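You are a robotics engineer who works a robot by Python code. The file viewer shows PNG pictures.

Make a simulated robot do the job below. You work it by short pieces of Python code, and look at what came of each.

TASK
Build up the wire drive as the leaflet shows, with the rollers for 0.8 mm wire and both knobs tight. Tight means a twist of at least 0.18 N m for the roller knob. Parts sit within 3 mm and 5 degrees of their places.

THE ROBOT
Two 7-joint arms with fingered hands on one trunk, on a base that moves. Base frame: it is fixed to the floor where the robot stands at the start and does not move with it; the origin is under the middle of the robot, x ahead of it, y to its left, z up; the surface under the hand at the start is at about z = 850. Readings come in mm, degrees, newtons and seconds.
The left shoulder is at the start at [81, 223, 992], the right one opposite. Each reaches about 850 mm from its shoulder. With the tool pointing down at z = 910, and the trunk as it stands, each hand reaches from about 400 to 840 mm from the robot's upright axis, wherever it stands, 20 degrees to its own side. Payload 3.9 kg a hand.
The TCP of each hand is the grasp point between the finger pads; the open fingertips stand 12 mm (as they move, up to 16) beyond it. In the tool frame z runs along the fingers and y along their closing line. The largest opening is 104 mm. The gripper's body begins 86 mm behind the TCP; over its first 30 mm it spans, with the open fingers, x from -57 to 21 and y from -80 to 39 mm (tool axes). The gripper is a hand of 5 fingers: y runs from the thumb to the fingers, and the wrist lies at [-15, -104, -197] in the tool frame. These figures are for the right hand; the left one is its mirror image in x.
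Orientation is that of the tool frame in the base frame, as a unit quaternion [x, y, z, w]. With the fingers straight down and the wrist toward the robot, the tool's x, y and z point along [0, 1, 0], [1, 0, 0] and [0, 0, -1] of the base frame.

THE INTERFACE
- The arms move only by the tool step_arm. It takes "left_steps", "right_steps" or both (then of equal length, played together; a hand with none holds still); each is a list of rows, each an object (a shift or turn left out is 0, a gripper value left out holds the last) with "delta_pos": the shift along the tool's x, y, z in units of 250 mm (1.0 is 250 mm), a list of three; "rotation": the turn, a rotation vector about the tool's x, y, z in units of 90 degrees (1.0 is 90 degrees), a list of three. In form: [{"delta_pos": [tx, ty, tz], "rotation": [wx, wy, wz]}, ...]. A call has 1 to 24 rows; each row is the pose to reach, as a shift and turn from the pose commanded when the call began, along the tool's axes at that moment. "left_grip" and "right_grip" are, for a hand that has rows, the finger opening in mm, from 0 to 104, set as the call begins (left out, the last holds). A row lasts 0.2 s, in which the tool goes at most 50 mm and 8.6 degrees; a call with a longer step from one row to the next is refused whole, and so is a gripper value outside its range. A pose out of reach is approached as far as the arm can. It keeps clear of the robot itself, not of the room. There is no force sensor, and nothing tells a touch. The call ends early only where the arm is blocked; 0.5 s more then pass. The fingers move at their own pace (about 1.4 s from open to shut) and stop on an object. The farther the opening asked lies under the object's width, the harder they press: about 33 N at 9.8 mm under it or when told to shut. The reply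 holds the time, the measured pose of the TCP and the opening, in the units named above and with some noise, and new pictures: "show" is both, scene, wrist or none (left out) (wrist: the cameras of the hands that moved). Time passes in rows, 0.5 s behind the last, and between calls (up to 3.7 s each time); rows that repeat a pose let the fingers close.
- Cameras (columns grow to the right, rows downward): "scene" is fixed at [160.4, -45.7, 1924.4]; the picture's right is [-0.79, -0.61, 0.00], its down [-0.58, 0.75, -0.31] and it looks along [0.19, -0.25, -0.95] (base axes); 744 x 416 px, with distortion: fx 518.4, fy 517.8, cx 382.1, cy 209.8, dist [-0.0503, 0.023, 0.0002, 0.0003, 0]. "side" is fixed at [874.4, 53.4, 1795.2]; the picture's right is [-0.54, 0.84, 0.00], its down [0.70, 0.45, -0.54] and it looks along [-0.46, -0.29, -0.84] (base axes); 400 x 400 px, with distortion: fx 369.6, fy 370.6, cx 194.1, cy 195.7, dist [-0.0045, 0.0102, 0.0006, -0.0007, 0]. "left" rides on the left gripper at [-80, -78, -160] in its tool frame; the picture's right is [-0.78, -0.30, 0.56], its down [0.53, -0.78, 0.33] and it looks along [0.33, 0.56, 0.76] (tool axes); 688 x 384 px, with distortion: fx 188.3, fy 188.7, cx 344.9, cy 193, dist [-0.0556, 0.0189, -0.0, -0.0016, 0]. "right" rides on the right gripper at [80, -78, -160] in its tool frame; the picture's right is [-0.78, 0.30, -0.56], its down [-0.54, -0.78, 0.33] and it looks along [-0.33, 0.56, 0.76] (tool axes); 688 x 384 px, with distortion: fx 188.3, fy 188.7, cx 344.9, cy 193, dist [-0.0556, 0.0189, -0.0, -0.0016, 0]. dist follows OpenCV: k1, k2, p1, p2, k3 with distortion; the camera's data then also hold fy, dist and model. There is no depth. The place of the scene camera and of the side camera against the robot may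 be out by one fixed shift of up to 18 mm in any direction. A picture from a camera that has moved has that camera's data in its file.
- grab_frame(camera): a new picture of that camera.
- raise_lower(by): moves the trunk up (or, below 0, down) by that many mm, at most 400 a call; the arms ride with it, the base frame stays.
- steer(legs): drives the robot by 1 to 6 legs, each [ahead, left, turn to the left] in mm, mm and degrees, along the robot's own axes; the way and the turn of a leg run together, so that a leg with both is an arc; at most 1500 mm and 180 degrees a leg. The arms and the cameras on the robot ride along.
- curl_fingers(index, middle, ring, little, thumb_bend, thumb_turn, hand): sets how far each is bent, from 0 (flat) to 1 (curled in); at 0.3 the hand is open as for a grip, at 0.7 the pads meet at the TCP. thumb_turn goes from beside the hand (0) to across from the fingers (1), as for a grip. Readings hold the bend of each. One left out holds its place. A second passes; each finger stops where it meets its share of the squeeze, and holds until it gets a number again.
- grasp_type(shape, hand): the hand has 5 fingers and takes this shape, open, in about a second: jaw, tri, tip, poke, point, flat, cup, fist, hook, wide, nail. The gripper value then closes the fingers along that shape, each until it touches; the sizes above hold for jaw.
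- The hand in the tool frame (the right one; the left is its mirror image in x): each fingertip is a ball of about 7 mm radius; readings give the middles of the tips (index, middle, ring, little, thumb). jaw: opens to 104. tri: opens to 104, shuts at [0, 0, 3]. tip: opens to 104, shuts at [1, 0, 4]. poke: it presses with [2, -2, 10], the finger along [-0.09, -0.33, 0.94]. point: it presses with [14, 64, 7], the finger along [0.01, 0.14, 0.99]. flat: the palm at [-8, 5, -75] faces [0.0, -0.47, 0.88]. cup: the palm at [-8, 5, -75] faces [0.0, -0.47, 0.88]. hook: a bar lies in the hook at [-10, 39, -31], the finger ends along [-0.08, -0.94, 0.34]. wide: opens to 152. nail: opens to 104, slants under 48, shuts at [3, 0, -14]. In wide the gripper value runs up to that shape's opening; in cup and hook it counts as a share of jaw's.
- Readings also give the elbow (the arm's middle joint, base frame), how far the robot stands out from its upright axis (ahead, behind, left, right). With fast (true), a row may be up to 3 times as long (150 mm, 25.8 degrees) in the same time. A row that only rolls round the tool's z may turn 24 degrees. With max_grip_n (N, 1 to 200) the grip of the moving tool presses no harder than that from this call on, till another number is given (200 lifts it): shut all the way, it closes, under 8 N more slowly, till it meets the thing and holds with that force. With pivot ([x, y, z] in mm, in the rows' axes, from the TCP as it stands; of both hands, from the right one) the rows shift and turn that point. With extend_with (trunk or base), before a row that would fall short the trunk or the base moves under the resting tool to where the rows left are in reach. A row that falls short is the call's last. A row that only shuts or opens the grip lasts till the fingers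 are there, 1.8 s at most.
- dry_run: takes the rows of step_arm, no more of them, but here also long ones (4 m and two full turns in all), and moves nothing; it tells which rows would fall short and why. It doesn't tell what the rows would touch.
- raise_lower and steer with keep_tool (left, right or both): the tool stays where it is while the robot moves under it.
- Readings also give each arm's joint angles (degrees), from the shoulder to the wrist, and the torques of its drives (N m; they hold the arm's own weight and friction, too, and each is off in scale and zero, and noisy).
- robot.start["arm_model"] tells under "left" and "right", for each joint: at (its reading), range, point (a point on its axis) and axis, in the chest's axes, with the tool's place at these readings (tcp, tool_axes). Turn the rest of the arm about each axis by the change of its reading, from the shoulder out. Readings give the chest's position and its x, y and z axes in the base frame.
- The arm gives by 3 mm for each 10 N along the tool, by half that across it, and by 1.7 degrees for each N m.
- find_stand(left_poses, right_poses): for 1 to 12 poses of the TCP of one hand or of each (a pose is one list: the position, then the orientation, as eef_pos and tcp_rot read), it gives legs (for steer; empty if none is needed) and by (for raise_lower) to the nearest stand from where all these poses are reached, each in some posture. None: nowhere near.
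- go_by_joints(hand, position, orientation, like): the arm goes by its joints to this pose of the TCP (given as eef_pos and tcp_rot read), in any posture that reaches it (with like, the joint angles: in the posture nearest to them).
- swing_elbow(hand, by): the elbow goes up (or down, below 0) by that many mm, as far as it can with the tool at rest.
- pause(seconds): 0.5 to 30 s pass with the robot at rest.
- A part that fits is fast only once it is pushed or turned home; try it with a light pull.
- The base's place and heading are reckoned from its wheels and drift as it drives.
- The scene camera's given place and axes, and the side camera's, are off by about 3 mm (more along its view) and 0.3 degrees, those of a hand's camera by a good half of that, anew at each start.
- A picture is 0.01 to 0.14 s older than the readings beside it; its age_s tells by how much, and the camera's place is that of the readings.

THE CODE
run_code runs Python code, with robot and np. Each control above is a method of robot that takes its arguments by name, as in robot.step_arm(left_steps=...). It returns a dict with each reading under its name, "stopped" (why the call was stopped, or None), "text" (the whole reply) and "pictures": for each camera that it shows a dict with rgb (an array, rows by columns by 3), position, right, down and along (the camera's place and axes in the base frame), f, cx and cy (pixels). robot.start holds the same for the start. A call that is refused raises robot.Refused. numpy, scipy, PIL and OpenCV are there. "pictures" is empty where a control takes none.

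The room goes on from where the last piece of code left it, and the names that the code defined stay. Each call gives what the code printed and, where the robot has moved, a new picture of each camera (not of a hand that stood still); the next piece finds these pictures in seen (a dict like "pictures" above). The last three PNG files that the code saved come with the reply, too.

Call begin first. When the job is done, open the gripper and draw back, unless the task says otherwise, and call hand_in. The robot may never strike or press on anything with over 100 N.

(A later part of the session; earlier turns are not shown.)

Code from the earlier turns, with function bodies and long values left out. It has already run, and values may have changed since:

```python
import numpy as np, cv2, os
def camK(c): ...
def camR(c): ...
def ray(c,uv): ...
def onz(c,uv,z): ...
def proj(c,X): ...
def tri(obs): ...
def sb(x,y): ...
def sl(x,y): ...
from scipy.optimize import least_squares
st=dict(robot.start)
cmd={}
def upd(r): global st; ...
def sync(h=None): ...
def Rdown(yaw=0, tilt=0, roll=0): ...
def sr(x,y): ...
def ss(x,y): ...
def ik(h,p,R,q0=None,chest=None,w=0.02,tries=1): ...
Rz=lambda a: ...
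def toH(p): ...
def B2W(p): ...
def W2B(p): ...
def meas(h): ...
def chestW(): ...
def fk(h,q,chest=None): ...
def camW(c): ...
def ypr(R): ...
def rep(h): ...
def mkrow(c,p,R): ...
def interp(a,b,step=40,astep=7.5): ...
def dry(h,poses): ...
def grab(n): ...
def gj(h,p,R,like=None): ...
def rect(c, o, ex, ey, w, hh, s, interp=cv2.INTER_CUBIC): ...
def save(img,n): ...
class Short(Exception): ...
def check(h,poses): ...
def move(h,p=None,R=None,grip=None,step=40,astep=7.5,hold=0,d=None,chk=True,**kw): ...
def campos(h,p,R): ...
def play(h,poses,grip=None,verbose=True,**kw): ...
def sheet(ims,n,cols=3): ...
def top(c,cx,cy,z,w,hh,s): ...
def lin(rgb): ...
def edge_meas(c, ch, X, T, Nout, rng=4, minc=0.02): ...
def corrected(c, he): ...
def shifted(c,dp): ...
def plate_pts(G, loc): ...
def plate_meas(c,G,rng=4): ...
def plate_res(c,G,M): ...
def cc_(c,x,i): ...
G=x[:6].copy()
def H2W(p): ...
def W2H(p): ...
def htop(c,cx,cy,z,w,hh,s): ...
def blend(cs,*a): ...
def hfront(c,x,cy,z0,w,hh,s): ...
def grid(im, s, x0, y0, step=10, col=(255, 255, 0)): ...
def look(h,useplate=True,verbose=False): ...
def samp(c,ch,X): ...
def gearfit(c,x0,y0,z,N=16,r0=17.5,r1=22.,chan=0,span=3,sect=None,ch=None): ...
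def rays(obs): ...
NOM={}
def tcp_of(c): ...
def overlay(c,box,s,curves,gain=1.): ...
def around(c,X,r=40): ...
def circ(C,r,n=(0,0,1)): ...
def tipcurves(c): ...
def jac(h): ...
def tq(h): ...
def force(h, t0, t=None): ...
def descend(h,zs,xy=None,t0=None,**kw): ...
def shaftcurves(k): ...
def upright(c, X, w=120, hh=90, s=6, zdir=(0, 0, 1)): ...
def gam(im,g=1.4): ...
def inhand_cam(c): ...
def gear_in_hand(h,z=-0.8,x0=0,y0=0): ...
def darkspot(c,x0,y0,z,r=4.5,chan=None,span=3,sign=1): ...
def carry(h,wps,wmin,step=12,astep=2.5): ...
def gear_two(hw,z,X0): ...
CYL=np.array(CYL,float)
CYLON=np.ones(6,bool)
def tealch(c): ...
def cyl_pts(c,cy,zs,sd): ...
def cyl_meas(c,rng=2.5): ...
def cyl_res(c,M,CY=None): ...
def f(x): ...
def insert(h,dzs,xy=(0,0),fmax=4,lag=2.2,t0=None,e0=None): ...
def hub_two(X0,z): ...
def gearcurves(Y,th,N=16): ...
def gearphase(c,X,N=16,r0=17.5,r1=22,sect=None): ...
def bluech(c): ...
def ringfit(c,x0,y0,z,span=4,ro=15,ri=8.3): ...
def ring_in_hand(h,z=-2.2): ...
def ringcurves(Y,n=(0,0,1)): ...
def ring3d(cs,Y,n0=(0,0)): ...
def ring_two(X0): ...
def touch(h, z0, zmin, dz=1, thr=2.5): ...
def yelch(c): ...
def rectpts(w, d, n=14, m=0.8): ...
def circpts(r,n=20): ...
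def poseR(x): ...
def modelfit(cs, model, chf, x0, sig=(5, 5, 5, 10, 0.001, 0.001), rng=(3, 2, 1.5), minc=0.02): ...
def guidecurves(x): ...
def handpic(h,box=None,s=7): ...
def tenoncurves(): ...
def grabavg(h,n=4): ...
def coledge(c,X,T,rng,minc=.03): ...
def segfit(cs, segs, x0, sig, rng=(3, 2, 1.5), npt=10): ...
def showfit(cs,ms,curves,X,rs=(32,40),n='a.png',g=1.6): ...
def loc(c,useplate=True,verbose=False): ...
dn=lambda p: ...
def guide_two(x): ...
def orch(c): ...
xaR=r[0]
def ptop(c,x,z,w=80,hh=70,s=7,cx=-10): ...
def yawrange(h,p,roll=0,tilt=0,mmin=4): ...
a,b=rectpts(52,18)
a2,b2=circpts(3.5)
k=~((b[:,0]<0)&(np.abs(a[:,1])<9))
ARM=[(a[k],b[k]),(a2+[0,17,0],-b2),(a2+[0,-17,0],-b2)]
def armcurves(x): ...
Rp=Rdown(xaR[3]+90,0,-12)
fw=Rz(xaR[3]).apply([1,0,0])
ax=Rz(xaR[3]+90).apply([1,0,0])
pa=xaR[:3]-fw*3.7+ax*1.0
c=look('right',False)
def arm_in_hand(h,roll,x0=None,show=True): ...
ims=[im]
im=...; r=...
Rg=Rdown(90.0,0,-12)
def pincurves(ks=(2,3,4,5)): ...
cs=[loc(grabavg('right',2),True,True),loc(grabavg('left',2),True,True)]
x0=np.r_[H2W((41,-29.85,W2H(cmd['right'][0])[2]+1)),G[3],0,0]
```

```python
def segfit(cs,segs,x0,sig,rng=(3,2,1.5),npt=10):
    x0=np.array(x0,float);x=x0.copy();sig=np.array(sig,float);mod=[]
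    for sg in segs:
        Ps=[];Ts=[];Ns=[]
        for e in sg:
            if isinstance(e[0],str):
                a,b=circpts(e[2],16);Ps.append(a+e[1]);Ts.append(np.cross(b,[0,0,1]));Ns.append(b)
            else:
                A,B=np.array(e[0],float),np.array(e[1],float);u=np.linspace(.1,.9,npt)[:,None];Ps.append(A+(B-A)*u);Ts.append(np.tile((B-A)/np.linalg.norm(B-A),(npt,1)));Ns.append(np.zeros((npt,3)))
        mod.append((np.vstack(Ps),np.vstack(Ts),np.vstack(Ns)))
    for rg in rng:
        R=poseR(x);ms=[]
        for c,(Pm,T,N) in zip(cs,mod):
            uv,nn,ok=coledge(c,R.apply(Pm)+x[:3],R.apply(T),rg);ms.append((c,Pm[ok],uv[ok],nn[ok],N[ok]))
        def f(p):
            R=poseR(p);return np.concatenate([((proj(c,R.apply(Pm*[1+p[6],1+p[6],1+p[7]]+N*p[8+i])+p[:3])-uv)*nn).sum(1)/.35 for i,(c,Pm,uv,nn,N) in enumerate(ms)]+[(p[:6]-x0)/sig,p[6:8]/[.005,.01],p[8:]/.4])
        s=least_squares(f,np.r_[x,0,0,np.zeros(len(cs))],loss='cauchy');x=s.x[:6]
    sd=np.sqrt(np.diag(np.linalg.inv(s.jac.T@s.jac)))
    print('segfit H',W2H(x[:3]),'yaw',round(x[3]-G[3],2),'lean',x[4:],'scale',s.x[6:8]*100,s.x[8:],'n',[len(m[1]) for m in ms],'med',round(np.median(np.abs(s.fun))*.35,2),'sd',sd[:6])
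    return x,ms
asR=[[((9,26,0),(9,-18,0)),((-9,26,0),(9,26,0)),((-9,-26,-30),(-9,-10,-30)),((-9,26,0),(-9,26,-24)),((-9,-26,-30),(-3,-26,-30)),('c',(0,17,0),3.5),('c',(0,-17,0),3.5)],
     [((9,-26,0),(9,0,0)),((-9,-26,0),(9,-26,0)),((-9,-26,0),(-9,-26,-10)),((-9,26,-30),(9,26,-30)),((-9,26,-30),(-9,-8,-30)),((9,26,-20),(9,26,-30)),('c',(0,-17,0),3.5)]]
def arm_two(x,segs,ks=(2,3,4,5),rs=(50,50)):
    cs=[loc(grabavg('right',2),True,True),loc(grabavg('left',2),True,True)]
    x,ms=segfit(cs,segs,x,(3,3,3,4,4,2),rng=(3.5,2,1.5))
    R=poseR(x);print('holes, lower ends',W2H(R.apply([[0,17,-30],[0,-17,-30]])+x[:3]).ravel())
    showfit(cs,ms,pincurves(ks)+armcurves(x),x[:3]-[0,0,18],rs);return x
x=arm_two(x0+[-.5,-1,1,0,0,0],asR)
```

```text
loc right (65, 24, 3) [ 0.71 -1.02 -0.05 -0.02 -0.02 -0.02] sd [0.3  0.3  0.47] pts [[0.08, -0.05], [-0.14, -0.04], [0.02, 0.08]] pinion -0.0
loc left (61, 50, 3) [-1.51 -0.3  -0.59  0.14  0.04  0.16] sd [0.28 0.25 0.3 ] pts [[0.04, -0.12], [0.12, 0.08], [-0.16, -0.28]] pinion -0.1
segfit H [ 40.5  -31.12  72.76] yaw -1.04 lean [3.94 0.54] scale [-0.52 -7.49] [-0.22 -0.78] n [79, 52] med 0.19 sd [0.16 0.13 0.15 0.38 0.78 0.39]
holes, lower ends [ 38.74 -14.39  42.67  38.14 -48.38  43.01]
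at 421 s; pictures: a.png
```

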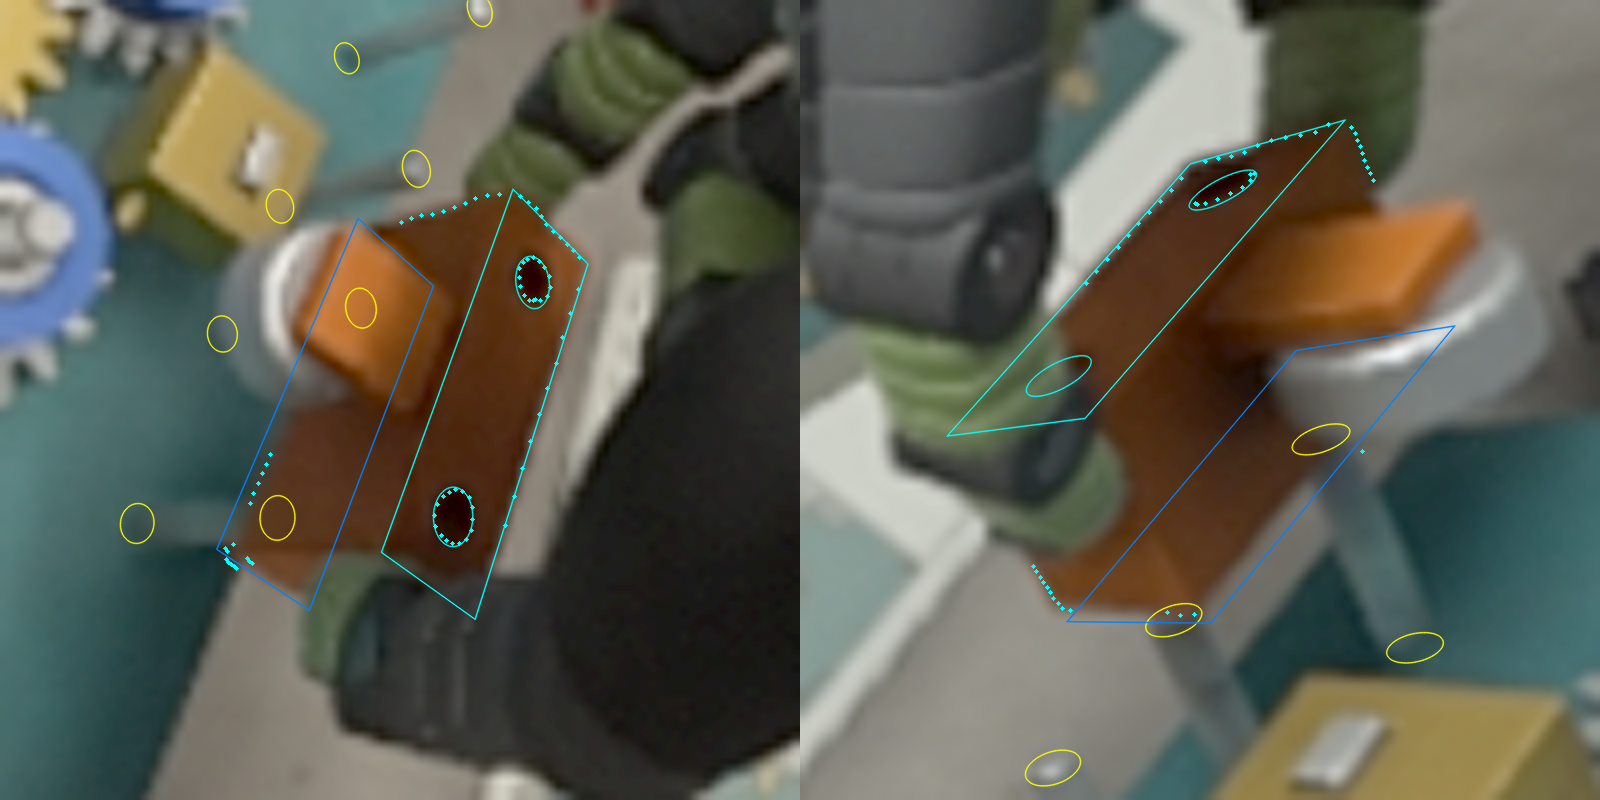

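```python
AH=28.
def armcurves(x):
    R=poseR(x);q=lambda x0,x1,w,z=0:R.apply(np.array([[x1,w/2,z],[x1,-w/2,z],[x0,-w/2,z],[x0,w/2,z],[x1,w/2,z]]))+x[:3];n=R.apply([0,0,1.])
    return [(q(-9,9,52),(0,255,255)),(q(-9,9,52,-AH),(0,128,255))]+[(circ(R.apply([0,s*17,0])+x[:3],3.5,n),(0,255,255)) for s in(1,-1)]
asR=[[((9,26,0),(9,-18,0)),((-9,26,0),(9,26,0)),((-9,-26,-AH),(-9,-10,-AH)),((-9,26,0),(-9,26,-24)),((-9,-26,-AH),(-3,-26,-AH)),('c',(0,17,0),3.5),('c',(0,-17,0),3.5)],
     [((9,-26,0),(9,0,0)),((-9,-26,0),(9,-26,0)),((-9,-26,0),(-9,-26,-10)),((-9,26,-AH),(9,26,-AH)),((-9,26,-AH),(-9,-2,-AH)),((9,26,-19),(9,26,-AH)),('c',(0,-17,0),3.5)]]
def arm_two(x,segs,ks=(2,3,4,5),rs=(50,50)):
    cs=[loc(grabavg('right',2),True,True),loc(grabavg('left',2),True,True)]
    x,ms=segfit(cs,segs,x,(3,3,3,4,4,2),rng=(3.5,2.5,1.5))
    R=poseR(x);print('holes, lower ends',W2H(R.apply([[0,17,-AH],[0,-17,-AH]])+x[:3]).ravel())
    showfit(cs,ms,pincurves(ks)+armcurves(x),x[:3]-[0,0,18],rs);return x
x[4]=1.5
x=arm_two(x,asR)
```

```text
loc right (65, 24, 3) [ 0.72 -1.01 -0.08 -0.02 -0.01 -0.02] sd [0.3  0.31 0.47] pts [[0.09, -0.03], [-0.15, -0.03], [0.02, 0.09]] pinion -0.0
loc left (61, 50, 3) [-1.56 -0.39 -0.46  0.17  0.05  0.18] sd [0.29 0.26 0.31] pts [[0.09, -0.16], [0.07, 0.08], [-0.18, -0.26]] pinion -0.2
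segfit H [ 40.44 -31.07  72.75] yaw -1.13 lean [3.33 0.65] scale [-0.65 -1.38] [-0.26 -0.71] n [82, 68] med 0.18 sd [0.16 0.13 0.15 0.37 0.75 0.4 ]
holes, lower ends [ 39.14 -14.37  44.59  38.48 -48.36  45.  ]
at 421 s; pictures: a.png
```

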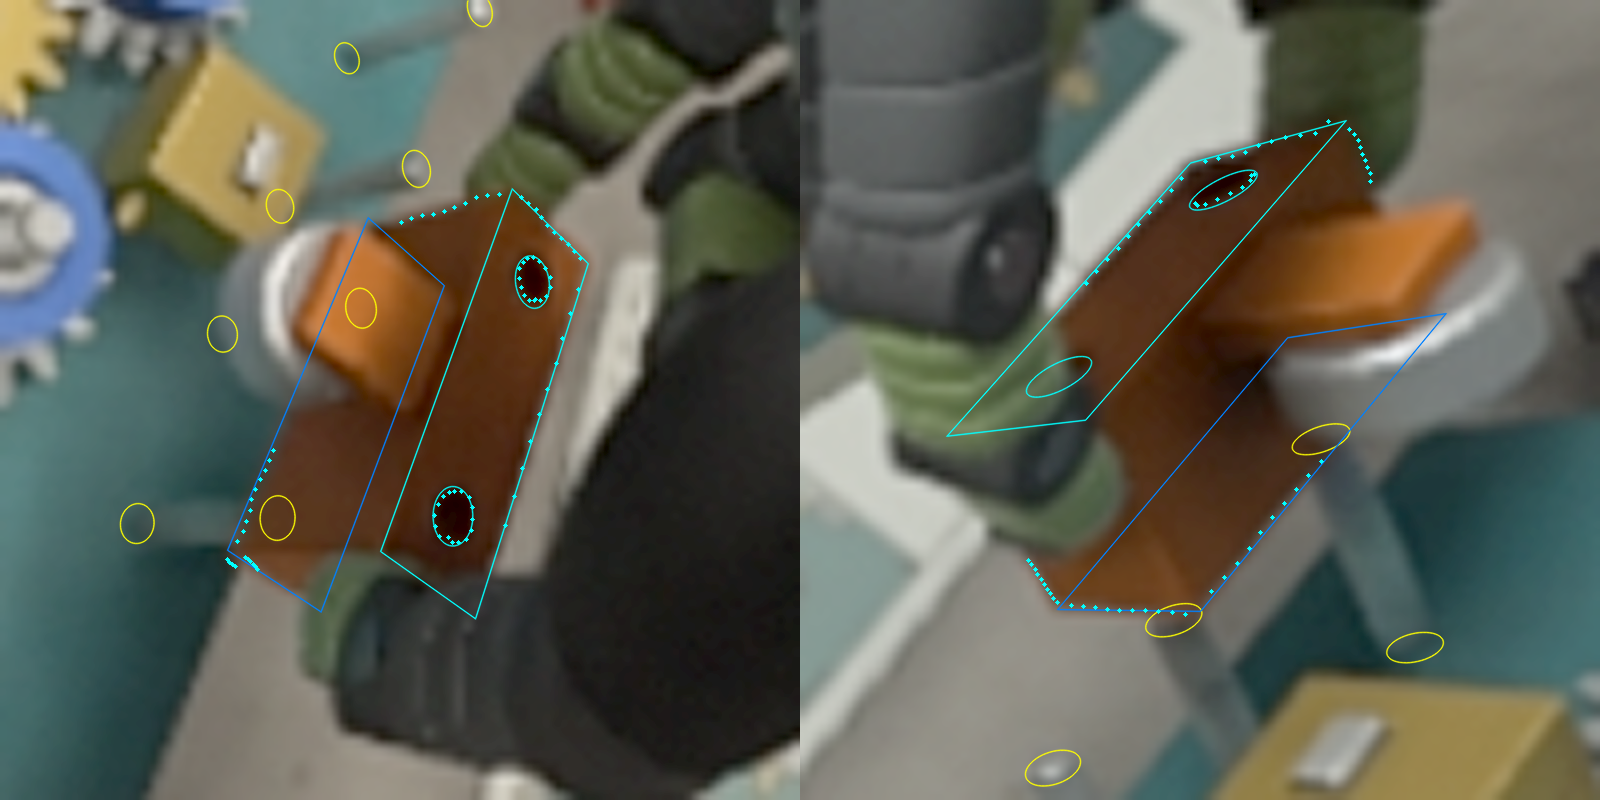

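```python
def servo(h,x,xd,gl=.85):
    xd=np.array(xd,float);xe=x.copy();xe[4:]*=gl;dR=poseR(xd)*poseR(xe).inv()
    move(h,xd[:3]+dR.apply(cmd[h][0]-x[:3]),dR*cmd[h][1],step=2,astep=1,hold=1,chk=False);return xd
xd=servo('right',x,np.r_[H2W((41,-29.85,66.5)),G[3],0,0])
x=arm_two(xd,asR)
```

```text
right t 421.9 pos [526.35 -25.01 973.4 ] ytr [ 90.81   0.9  -14.56] err [-0.92  0.66 -0.35] [ 0.31  0.27 -0.1 ] w 45.8 q [ 94.  34. -89.  91. 103. -53. -42.] stop None
loc right (64, 24, 3) [-0.23 -2.3  -0.68 -0.03  0.02  0.  ] sd [0.29 0.31 0.5 ] pts [[0.04, -0.06], [0.03, 0.02], [-0.04, 0.14]] pinion -0.0
loc left (59, 50, 3) [-1.34 -0.34 -0.67  0.14  0.04  0.15] sd [0.27 0.26 0.3 ] pts [[-0.02, -0.15], [0.13, 0.09], [-0.08, -0.29]] pinion -0.2
segfit H [ 41.47 -30.24  66.91] yaw 0.15 lean [ 0.06 -0.62] scale [-0.93 -0.39] [-0.19 -0.85] n [78, 69] med 0.18 sd [0.16 0.13 0.13 0.39 0.69 0.4 ]
holes, lower ends [ 41.4  -12.94  39.09  41.49 -46.94  38.73]
at 422 s; pictures: scene, right, side, a.png
```

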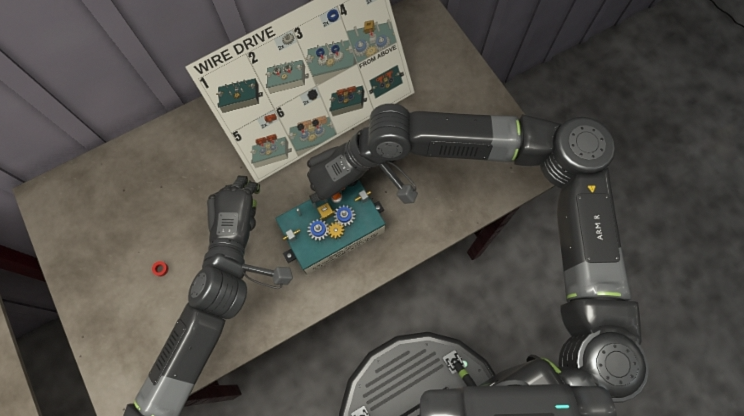

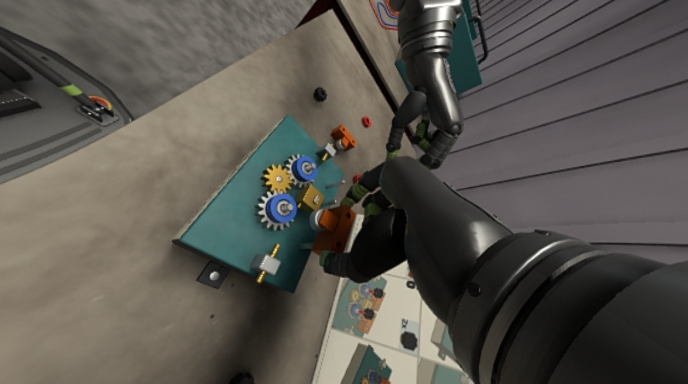

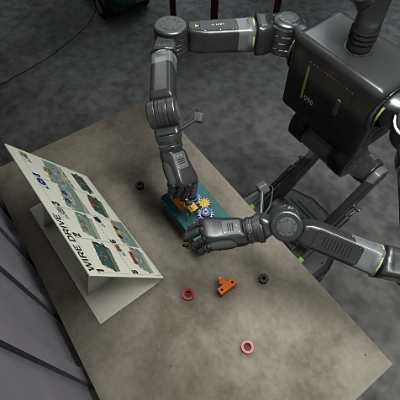

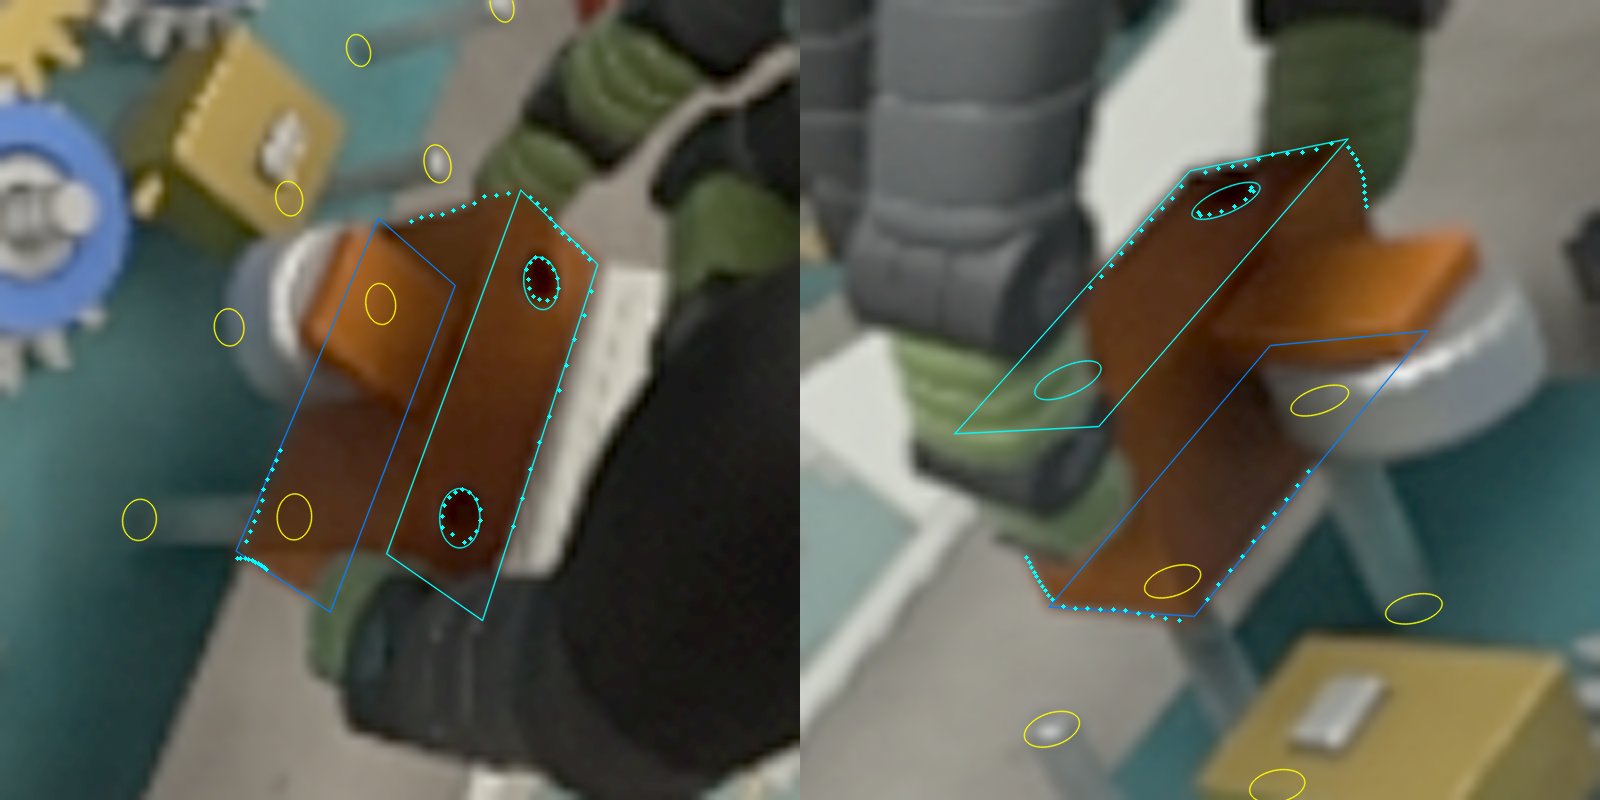

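```python
z0=cmd['right'][0][2]
ok,t0,e0=insert('right',[1,1,1,1,1,1.5,1.5,2],xy=(-.4,.1),fmax=3)
x=arm_two(x+[-.4,.1,cmd['right'][0][2]-z0,0,0,0],asR)
```

```text
H z 64.6 err [-0.65  0.61  0.45] F [0. 0. 0.] w 45.9
H z 63.6 err [-0.89  0.94 -1.35] F [-0.26 -0.25  0.5 ] w 45.3
H z 62.6 err [ 0.01 -0.2   0.15] F [-0.12 -1.19  0.83] w 45.3
H z 61.6 err [-0.12 -0.14  1.05] F [ 0.51 -0.78  0.17] w 45.3
H z 60.6 err [-0.92 -0.04  0.85] F [-0.31 -0.38  0.36] w 45.7
H z 59.1 err [-1.54  0.68  1.05] F [ 0.37  0.24 -0.44] w 45.7
H z 57.6 err [-0.89 -0.89 -0.35] F [ 0.41 -0.64  0.48] w 45.7
H z 55.6 err [ 1.35 -0.3   0.95] F [ 0.39 -0.38 -0.27] w 45.7
loc right (66, 24, 3) [-0.2  -1.26 -0.35 -0.02 -0.01 -0.03] sd [0.28 0.3  0.46] pts [[0.08, -0.08], [-0.03, -0.03], [-0.1, 0.03]] pinion -0.1
loc left (58, 50, 3) [-1.51 -0.22 -0.5   0.14  0.03  0.16] sd [0.27 0.26 0.29] pts [[0.03, -0.16], [0.12, 0.06], [-0.12, -0.23]] pinion -0.2
segfit H [ 40.82 -30.41  57.05] yaw 0.25 lean [ 0.3  -0.47] scale [-0.3  0.3] [-0.32 -0.48] n [80, 72] med 0.19 sd [0.16 0.15 0.13 0.38 0.64 0.42]
holes, lower ends [ 40.6  -13.18  29.19  40.75 -47.18  28.91]
at 426 s; pictures: scene, right, side, a.png
```

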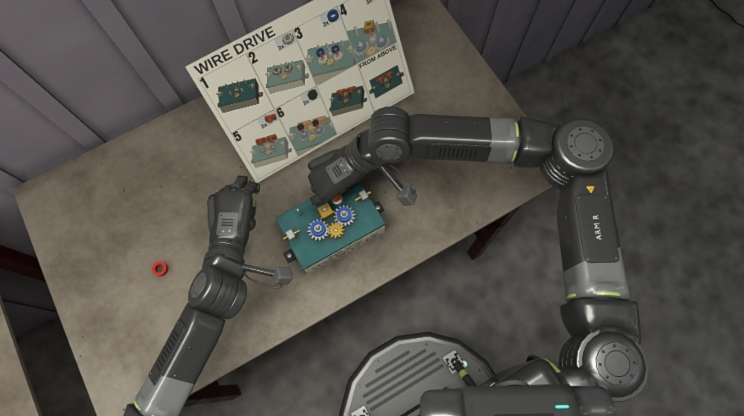

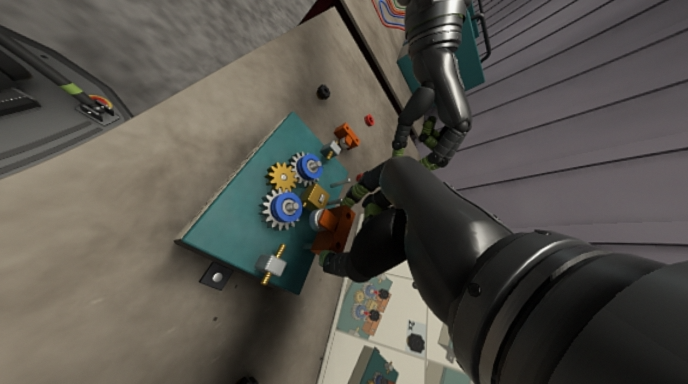

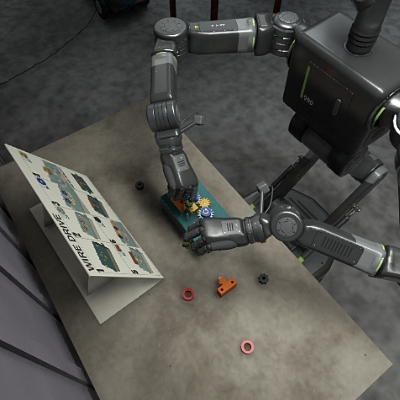

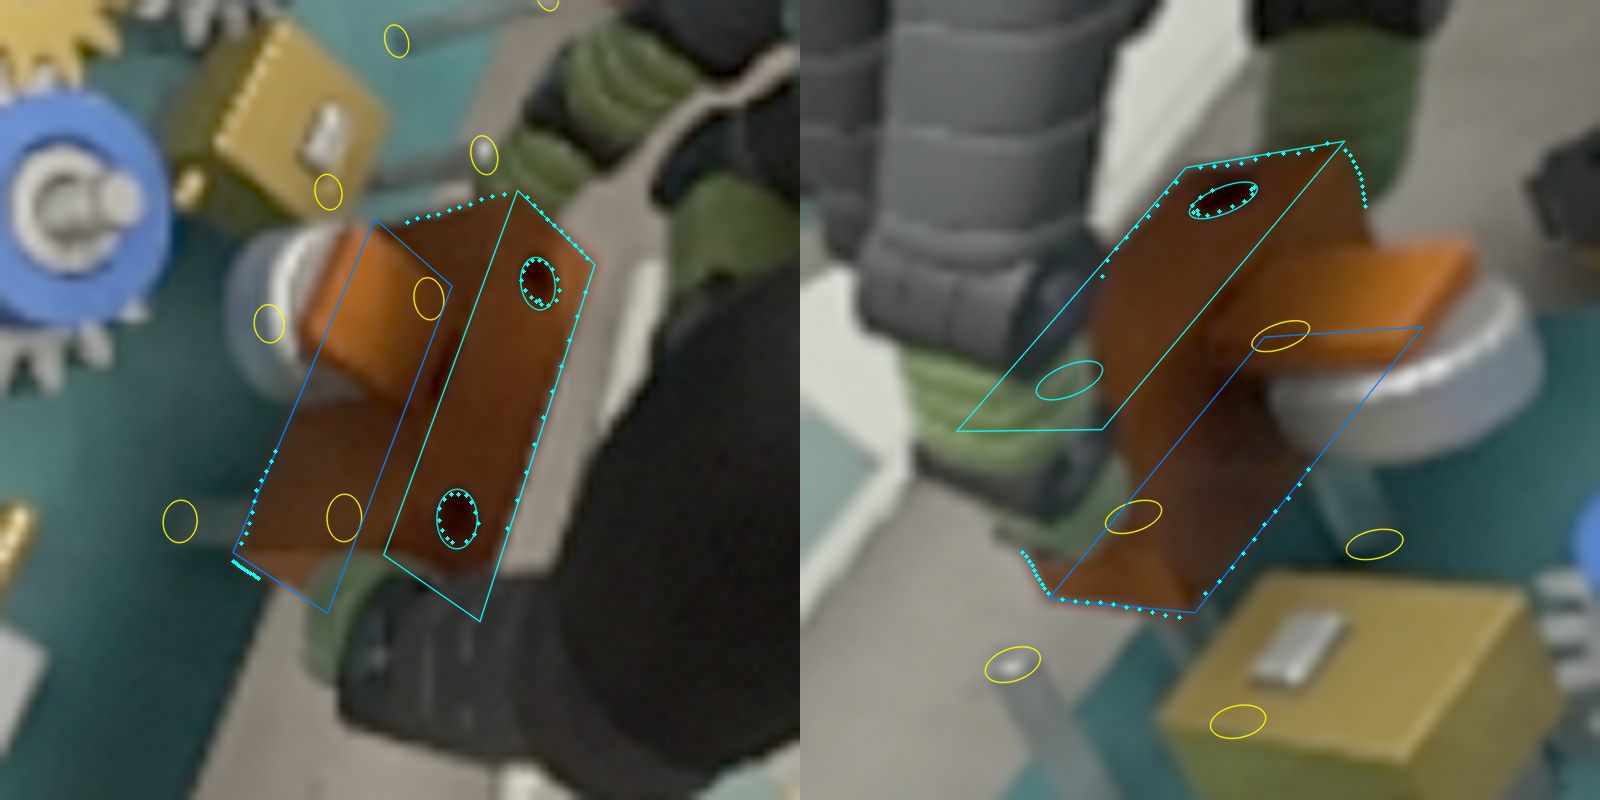

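```python
z0=cmd['right'][0][2]
ok,t0,e0=insert('right',[2,2,3,3,2,2,1.5,1.5],xy=(.2,.3),fmax=3)
cs=[look('right',True,True),look('left',True,True)]
sheet([gam(upright(c,H2W((38,-15,35)),110,90,7)) for c in cs],'a.png',2)
```

```text
H z 53.6 err [-1.35  0.75 -0.35] F [0. 0. 0.] w 45.7
H z 51.6 err [-0.09  0.3   0.45] F [ 0.36 -0.03 -0.57] w 45.6
H z 48.6 err [1.34 0.78 0.25] F [ 0.66  0.34 -0.59] w 45.7
H z 45.6 err [-0.02  1.73  0.35] F [ 1.51 -0.07 -0.78] w 45.7
H z 43.6 err [0.69 1.05 0.85] F [ 1.42  0.04 -0.52] w 45.9
H z 41.6 err [ 1.35 -0.3   0.35] F [ 0.29 -1.04  0.02] w 45.5
H z 40.1 err [-0.32  1.39 -0.25] F [ 0.19 -1.1  -0.27] w 45.5
H z 38.6 err [-0.78  1.2   1.15] F [ 0.34 -0.48 -0.33] w 45.5
loc right (63, 20, 3) [-0.69 -0.94 -0.47 -0.01 -0.01 -0.02] sd [0.28 0.29 0.44] pts [[0.13, -0.03], [-0.04, -0.04], [-0.17, 0.02]] pinion 0.0
loc left (49, 38, 3) [-1.42 -0.31 -0.7   0.11  0.03  0.13] sd [0.28 0.26 0.3 ] pts [[0.04, -0.13], [0.12, 0.08], [-0.16, -0.27]] pinion -0.1
at 431 s; pictures: scene, right, side, a.png
```

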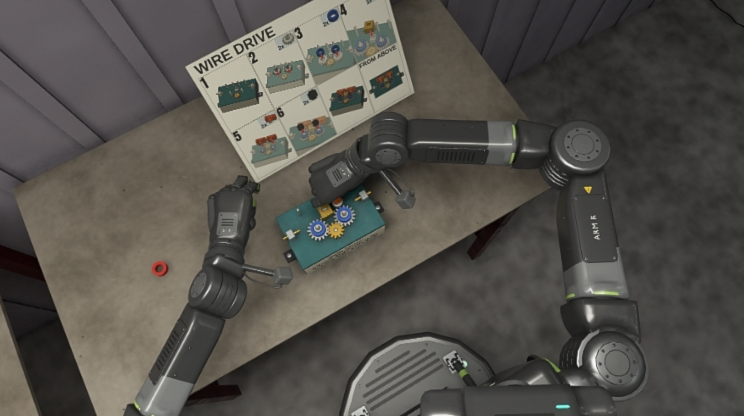

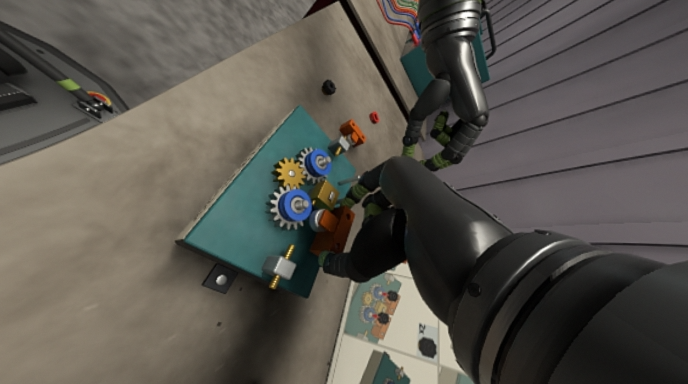

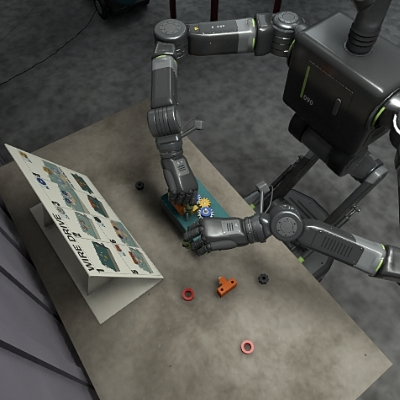

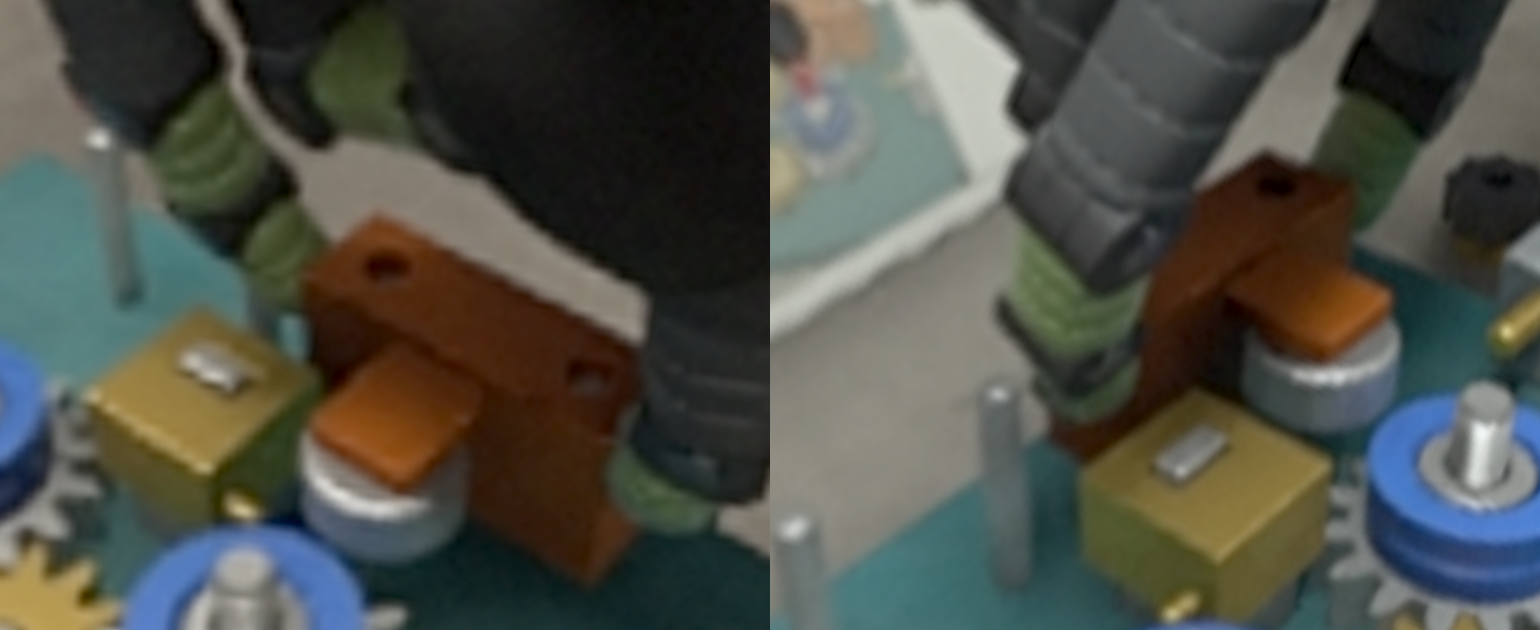

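```python
ok,t0,e0=insert('right',[.5,.5,1,1],fmax=2.5)
if not ok: move('right',d=(0,0,2))
move('right',grip=55,hold=5)
move('right',d=(0,0,14),step=3)
move('right',d=(0,-10,40),step=10,hold=1)
CYLON[4:]=False
as2=[[((9,26,0),(9,-26,0)),((-9,26,0),(9,26,0)),((-9,-26,0),(9,-26,0)),((-9,-26,-AH),(-9,-12,-AH)),((-9,-26,0),(-9,-26,-AH))],
     [((9,-26,0),(9,26,0)),((-9,-26,0),(9,-26,0)),((-9,26,0),(9,26,0)),((9,26,0),(9,26,-AH))]]
x=arm_two(np.r_[H2W((41,-29.85,28)),G[3],0,0],as2)
```

```text
H z 38.1 err [-0.74  1.11  1.55] F [0. 0. 0.] w 45.5
H z 37.6 err [0.11 1.14 0.35] F [ 0.29  0.1  -0.2 ] w 45.4
H z 36.6 err [-0.78  0.67 -0.55] F [-0.1   0.05 -1.1 ] w 45.4
H z 35.6 err [-0.63  0.83 -0.05] F [ 0.45 -0.23 -0.5 ] w 45.4
right t 434.5 pos [526.51 -24.62 944.  ] ytr [ 90.55   1.02 -14.44] err [-0.55  0.65  0.25] [ 0.43  0.4  -0.33] w 54.9 q [ 92.  33. -91.  91. 101. -50. -42.] stop None
right t 436.7 pos [526.47 -25.82 956.4 ] ytr [ 90.69   1.01 -14.43] err [-0.6  -0.56 -1.35] [ 0.41  0.41 -0.2 ] w 56.3 q [ 93.  34. -90.  91. 102. -51. -42.] stop None
right t 438.2 pos [527.93 -36.25 997.5 ] ytr [ 90.7    0.91 -14.56] err [ 0.87 -0.98 -0.25] [ 0.33  0.27 -0.21] w 56.3 q [ 96.  35. -87.  91. 104. -56. -42.] stop None
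loc right (66, 32, 3) [-0.3  -1.23  0.03  0.    0.01 -0.01] sd [0.31 0.33 0.48] pts [[0.05, 0.01], [-0.01, -0.02], [-0.09, 0.09]] pinion 0.2
loc left (57, 50, 3) [-1.39 -0.34 -0.41  0.16  0.06  0.13] sd [0.31 0.25 0.32] pts [[0.08, -0.19], [0.08, 0.1], [-0.16, -0.25]] pinion -0.2
segfit H [ 40.31 -29.61  30.65] yaw 2.2 lean [-1.22 -0.41] scale [ 0.25 -0.33] [0. 0.] n [40, 40] med 0.18 sd [0.25 0.14 0.17 0.54 0.91 0.35]
holes, lower ends [ 40.26 -12.42   2.76  41.56 -46.4    2.55]
at 438 s; pictures: scene, right, side, a.png
```

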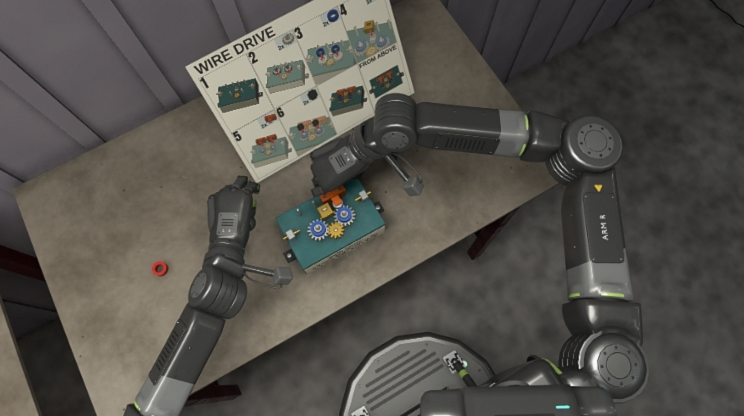

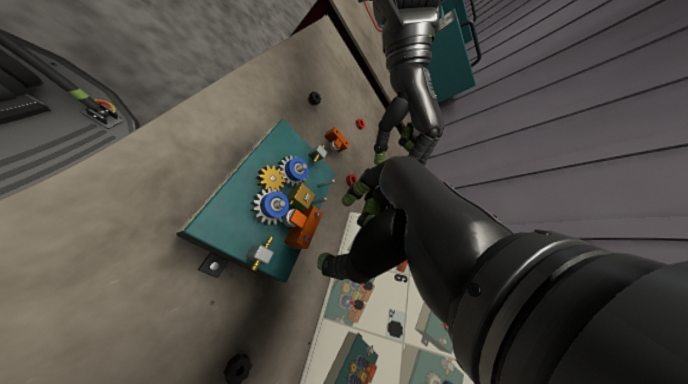

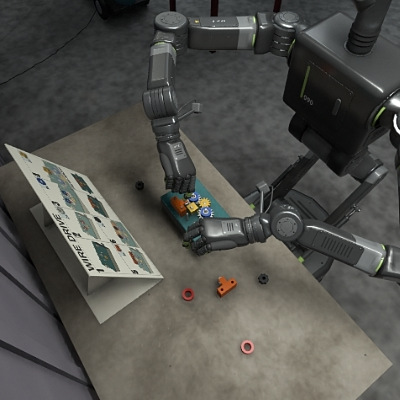

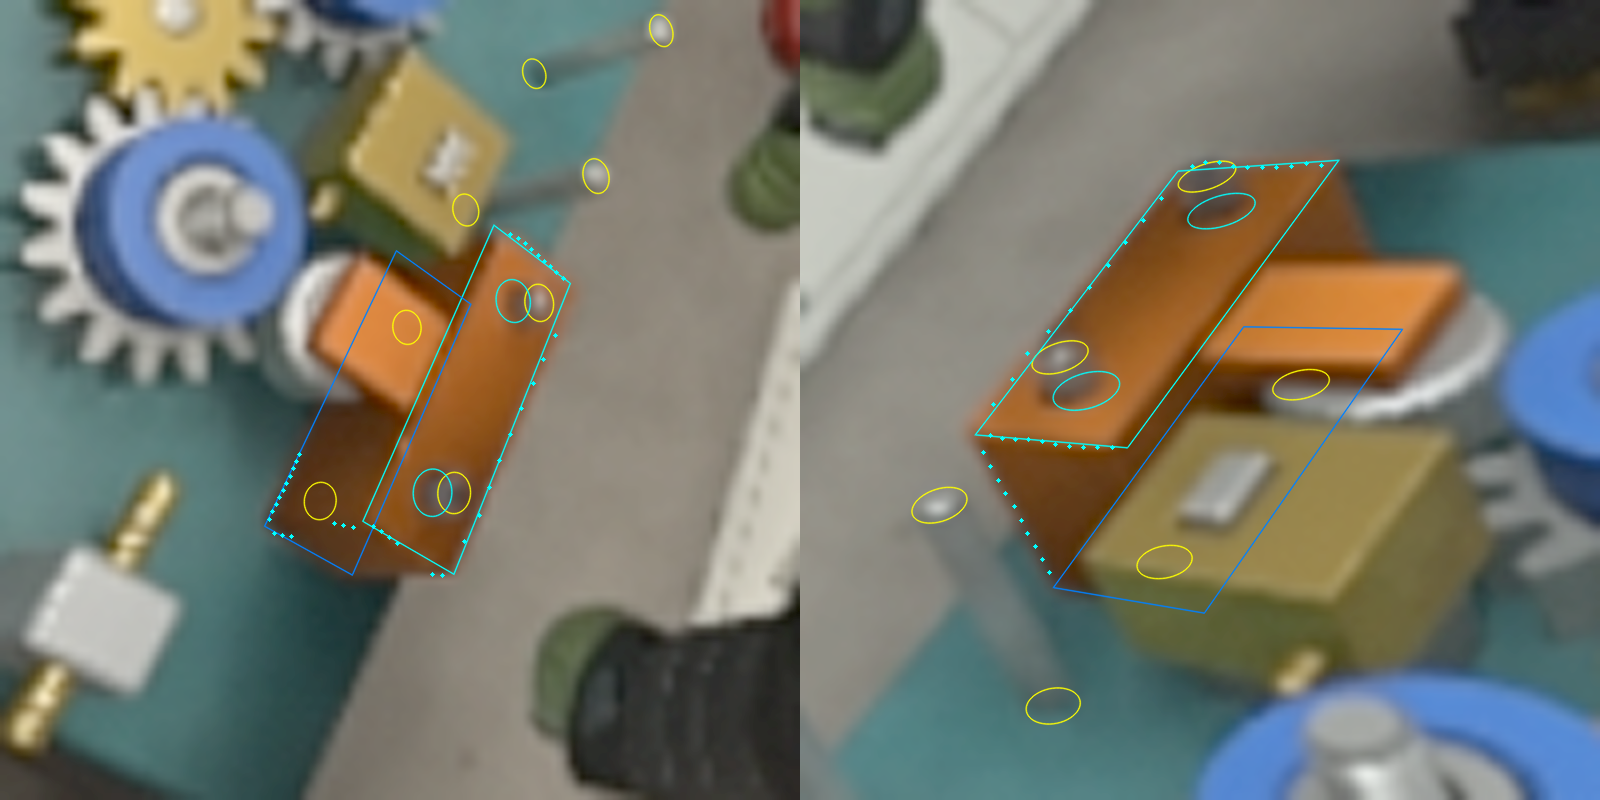

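```python
import inspect
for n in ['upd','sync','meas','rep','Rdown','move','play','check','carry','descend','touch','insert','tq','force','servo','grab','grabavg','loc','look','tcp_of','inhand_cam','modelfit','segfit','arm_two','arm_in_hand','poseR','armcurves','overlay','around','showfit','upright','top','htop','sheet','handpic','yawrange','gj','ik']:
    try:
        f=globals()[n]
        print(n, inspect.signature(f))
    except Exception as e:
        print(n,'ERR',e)
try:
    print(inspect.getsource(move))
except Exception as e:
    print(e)
print(rep('left'),rep('right'))
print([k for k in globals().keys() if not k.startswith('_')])
```

```text
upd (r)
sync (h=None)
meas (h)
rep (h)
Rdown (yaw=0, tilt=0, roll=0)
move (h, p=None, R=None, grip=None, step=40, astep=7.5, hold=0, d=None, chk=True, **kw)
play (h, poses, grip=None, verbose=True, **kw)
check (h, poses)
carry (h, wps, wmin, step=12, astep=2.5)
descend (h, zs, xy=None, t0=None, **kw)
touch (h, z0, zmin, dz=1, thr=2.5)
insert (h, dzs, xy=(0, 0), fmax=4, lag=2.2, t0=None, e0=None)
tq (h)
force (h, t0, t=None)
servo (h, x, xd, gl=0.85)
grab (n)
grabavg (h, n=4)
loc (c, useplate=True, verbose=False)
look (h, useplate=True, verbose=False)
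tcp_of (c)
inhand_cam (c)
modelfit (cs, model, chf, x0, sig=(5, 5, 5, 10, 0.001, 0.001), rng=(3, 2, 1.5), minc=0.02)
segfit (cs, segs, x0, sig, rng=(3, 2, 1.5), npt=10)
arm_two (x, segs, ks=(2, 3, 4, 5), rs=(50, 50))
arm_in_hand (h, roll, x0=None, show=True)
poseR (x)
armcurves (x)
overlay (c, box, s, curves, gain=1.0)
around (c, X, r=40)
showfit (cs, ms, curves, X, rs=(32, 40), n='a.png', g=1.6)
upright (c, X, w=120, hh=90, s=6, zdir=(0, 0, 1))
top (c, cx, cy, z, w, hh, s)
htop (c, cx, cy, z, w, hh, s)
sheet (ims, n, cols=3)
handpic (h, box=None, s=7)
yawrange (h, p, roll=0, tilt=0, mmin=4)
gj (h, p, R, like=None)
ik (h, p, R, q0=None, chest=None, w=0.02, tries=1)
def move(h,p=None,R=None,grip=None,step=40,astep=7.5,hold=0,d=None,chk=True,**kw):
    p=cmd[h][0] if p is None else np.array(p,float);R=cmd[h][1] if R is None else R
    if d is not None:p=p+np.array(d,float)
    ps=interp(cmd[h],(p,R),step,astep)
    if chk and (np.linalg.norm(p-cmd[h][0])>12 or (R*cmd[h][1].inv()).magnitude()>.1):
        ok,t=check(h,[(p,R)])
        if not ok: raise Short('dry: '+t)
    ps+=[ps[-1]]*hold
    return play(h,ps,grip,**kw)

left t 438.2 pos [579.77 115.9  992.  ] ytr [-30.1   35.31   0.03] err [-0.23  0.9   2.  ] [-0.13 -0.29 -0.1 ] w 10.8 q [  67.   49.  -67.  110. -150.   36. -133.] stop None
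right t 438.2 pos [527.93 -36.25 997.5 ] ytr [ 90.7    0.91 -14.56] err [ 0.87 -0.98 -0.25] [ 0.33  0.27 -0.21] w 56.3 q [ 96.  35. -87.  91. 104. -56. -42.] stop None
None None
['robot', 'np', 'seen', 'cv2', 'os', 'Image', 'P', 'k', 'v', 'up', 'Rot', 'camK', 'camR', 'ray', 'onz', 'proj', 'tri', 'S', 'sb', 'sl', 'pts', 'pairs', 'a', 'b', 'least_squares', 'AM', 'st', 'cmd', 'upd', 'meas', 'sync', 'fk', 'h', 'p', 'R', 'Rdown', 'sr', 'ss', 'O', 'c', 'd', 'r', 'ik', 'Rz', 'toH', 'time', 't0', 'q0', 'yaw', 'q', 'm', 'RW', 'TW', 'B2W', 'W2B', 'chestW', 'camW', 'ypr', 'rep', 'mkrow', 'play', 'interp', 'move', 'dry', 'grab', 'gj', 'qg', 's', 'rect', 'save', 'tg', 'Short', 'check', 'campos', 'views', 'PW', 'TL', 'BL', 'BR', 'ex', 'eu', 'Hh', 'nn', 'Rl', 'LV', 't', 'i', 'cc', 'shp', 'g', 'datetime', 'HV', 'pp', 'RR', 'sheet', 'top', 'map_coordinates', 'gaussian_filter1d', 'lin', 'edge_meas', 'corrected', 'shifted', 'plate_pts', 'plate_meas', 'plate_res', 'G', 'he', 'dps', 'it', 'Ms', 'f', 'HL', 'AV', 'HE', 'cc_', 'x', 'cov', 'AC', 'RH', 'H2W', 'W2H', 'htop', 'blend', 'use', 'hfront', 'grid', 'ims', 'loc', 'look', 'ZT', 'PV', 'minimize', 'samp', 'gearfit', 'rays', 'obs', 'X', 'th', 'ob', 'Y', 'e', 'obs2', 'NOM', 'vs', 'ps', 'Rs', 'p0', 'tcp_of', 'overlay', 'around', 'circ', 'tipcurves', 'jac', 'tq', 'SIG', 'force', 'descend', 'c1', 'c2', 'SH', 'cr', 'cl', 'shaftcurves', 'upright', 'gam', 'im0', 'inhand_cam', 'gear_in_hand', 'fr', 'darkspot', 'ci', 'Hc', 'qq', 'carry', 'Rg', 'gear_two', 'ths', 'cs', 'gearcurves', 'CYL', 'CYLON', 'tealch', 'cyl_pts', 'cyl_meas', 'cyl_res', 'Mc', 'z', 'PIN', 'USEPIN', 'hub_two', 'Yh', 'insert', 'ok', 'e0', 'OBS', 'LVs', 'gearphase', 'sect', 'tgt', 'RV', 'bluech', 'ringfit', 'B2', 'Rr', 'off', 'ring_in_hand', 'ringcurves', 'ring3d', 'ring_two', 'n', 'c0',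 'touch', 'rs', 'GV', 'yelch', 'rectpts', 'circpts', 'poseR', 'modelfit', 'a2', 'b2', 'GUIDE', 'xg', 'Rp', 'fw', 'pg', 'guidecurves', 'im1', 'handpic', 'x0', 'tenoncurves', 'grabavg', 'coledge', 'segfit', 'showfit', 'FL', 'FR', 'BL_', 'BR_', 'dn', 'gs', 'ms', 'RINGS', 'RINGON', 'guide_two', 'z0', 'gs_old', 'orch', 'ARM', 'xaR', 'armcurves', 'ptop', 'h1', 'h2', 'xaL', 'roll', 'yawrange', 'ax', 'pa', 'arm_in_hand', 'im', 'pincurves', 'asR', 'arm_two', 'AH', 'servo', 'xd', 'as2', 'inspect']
at 438 s; pictures: none, as the robot has not moved
```

```python
cs_=[grab('scene'),grab('side'),grab('left'),grab('right')]
save(cv2.resize(cs_[0]['rgb'],None,fx=2,fy=2,interpolation=cv2.INTER_CUBIC),'a.png')
save(cv2.resize(cs_[1]['rgb'],None,fx=2.5,fy=2.5,interpolation=cv2.INTER_CUBIC),'b.png')
save(cv2.resize(np.vstack([cs_[2]['rgb'],cs_[3]['rgb']]),None,fx=1.6,fy=1.6,interpolation=cv2.INTER_CUBIC),'c.png')
```

```text
at 438 s; pictures: a.png, b.png, c.png
```

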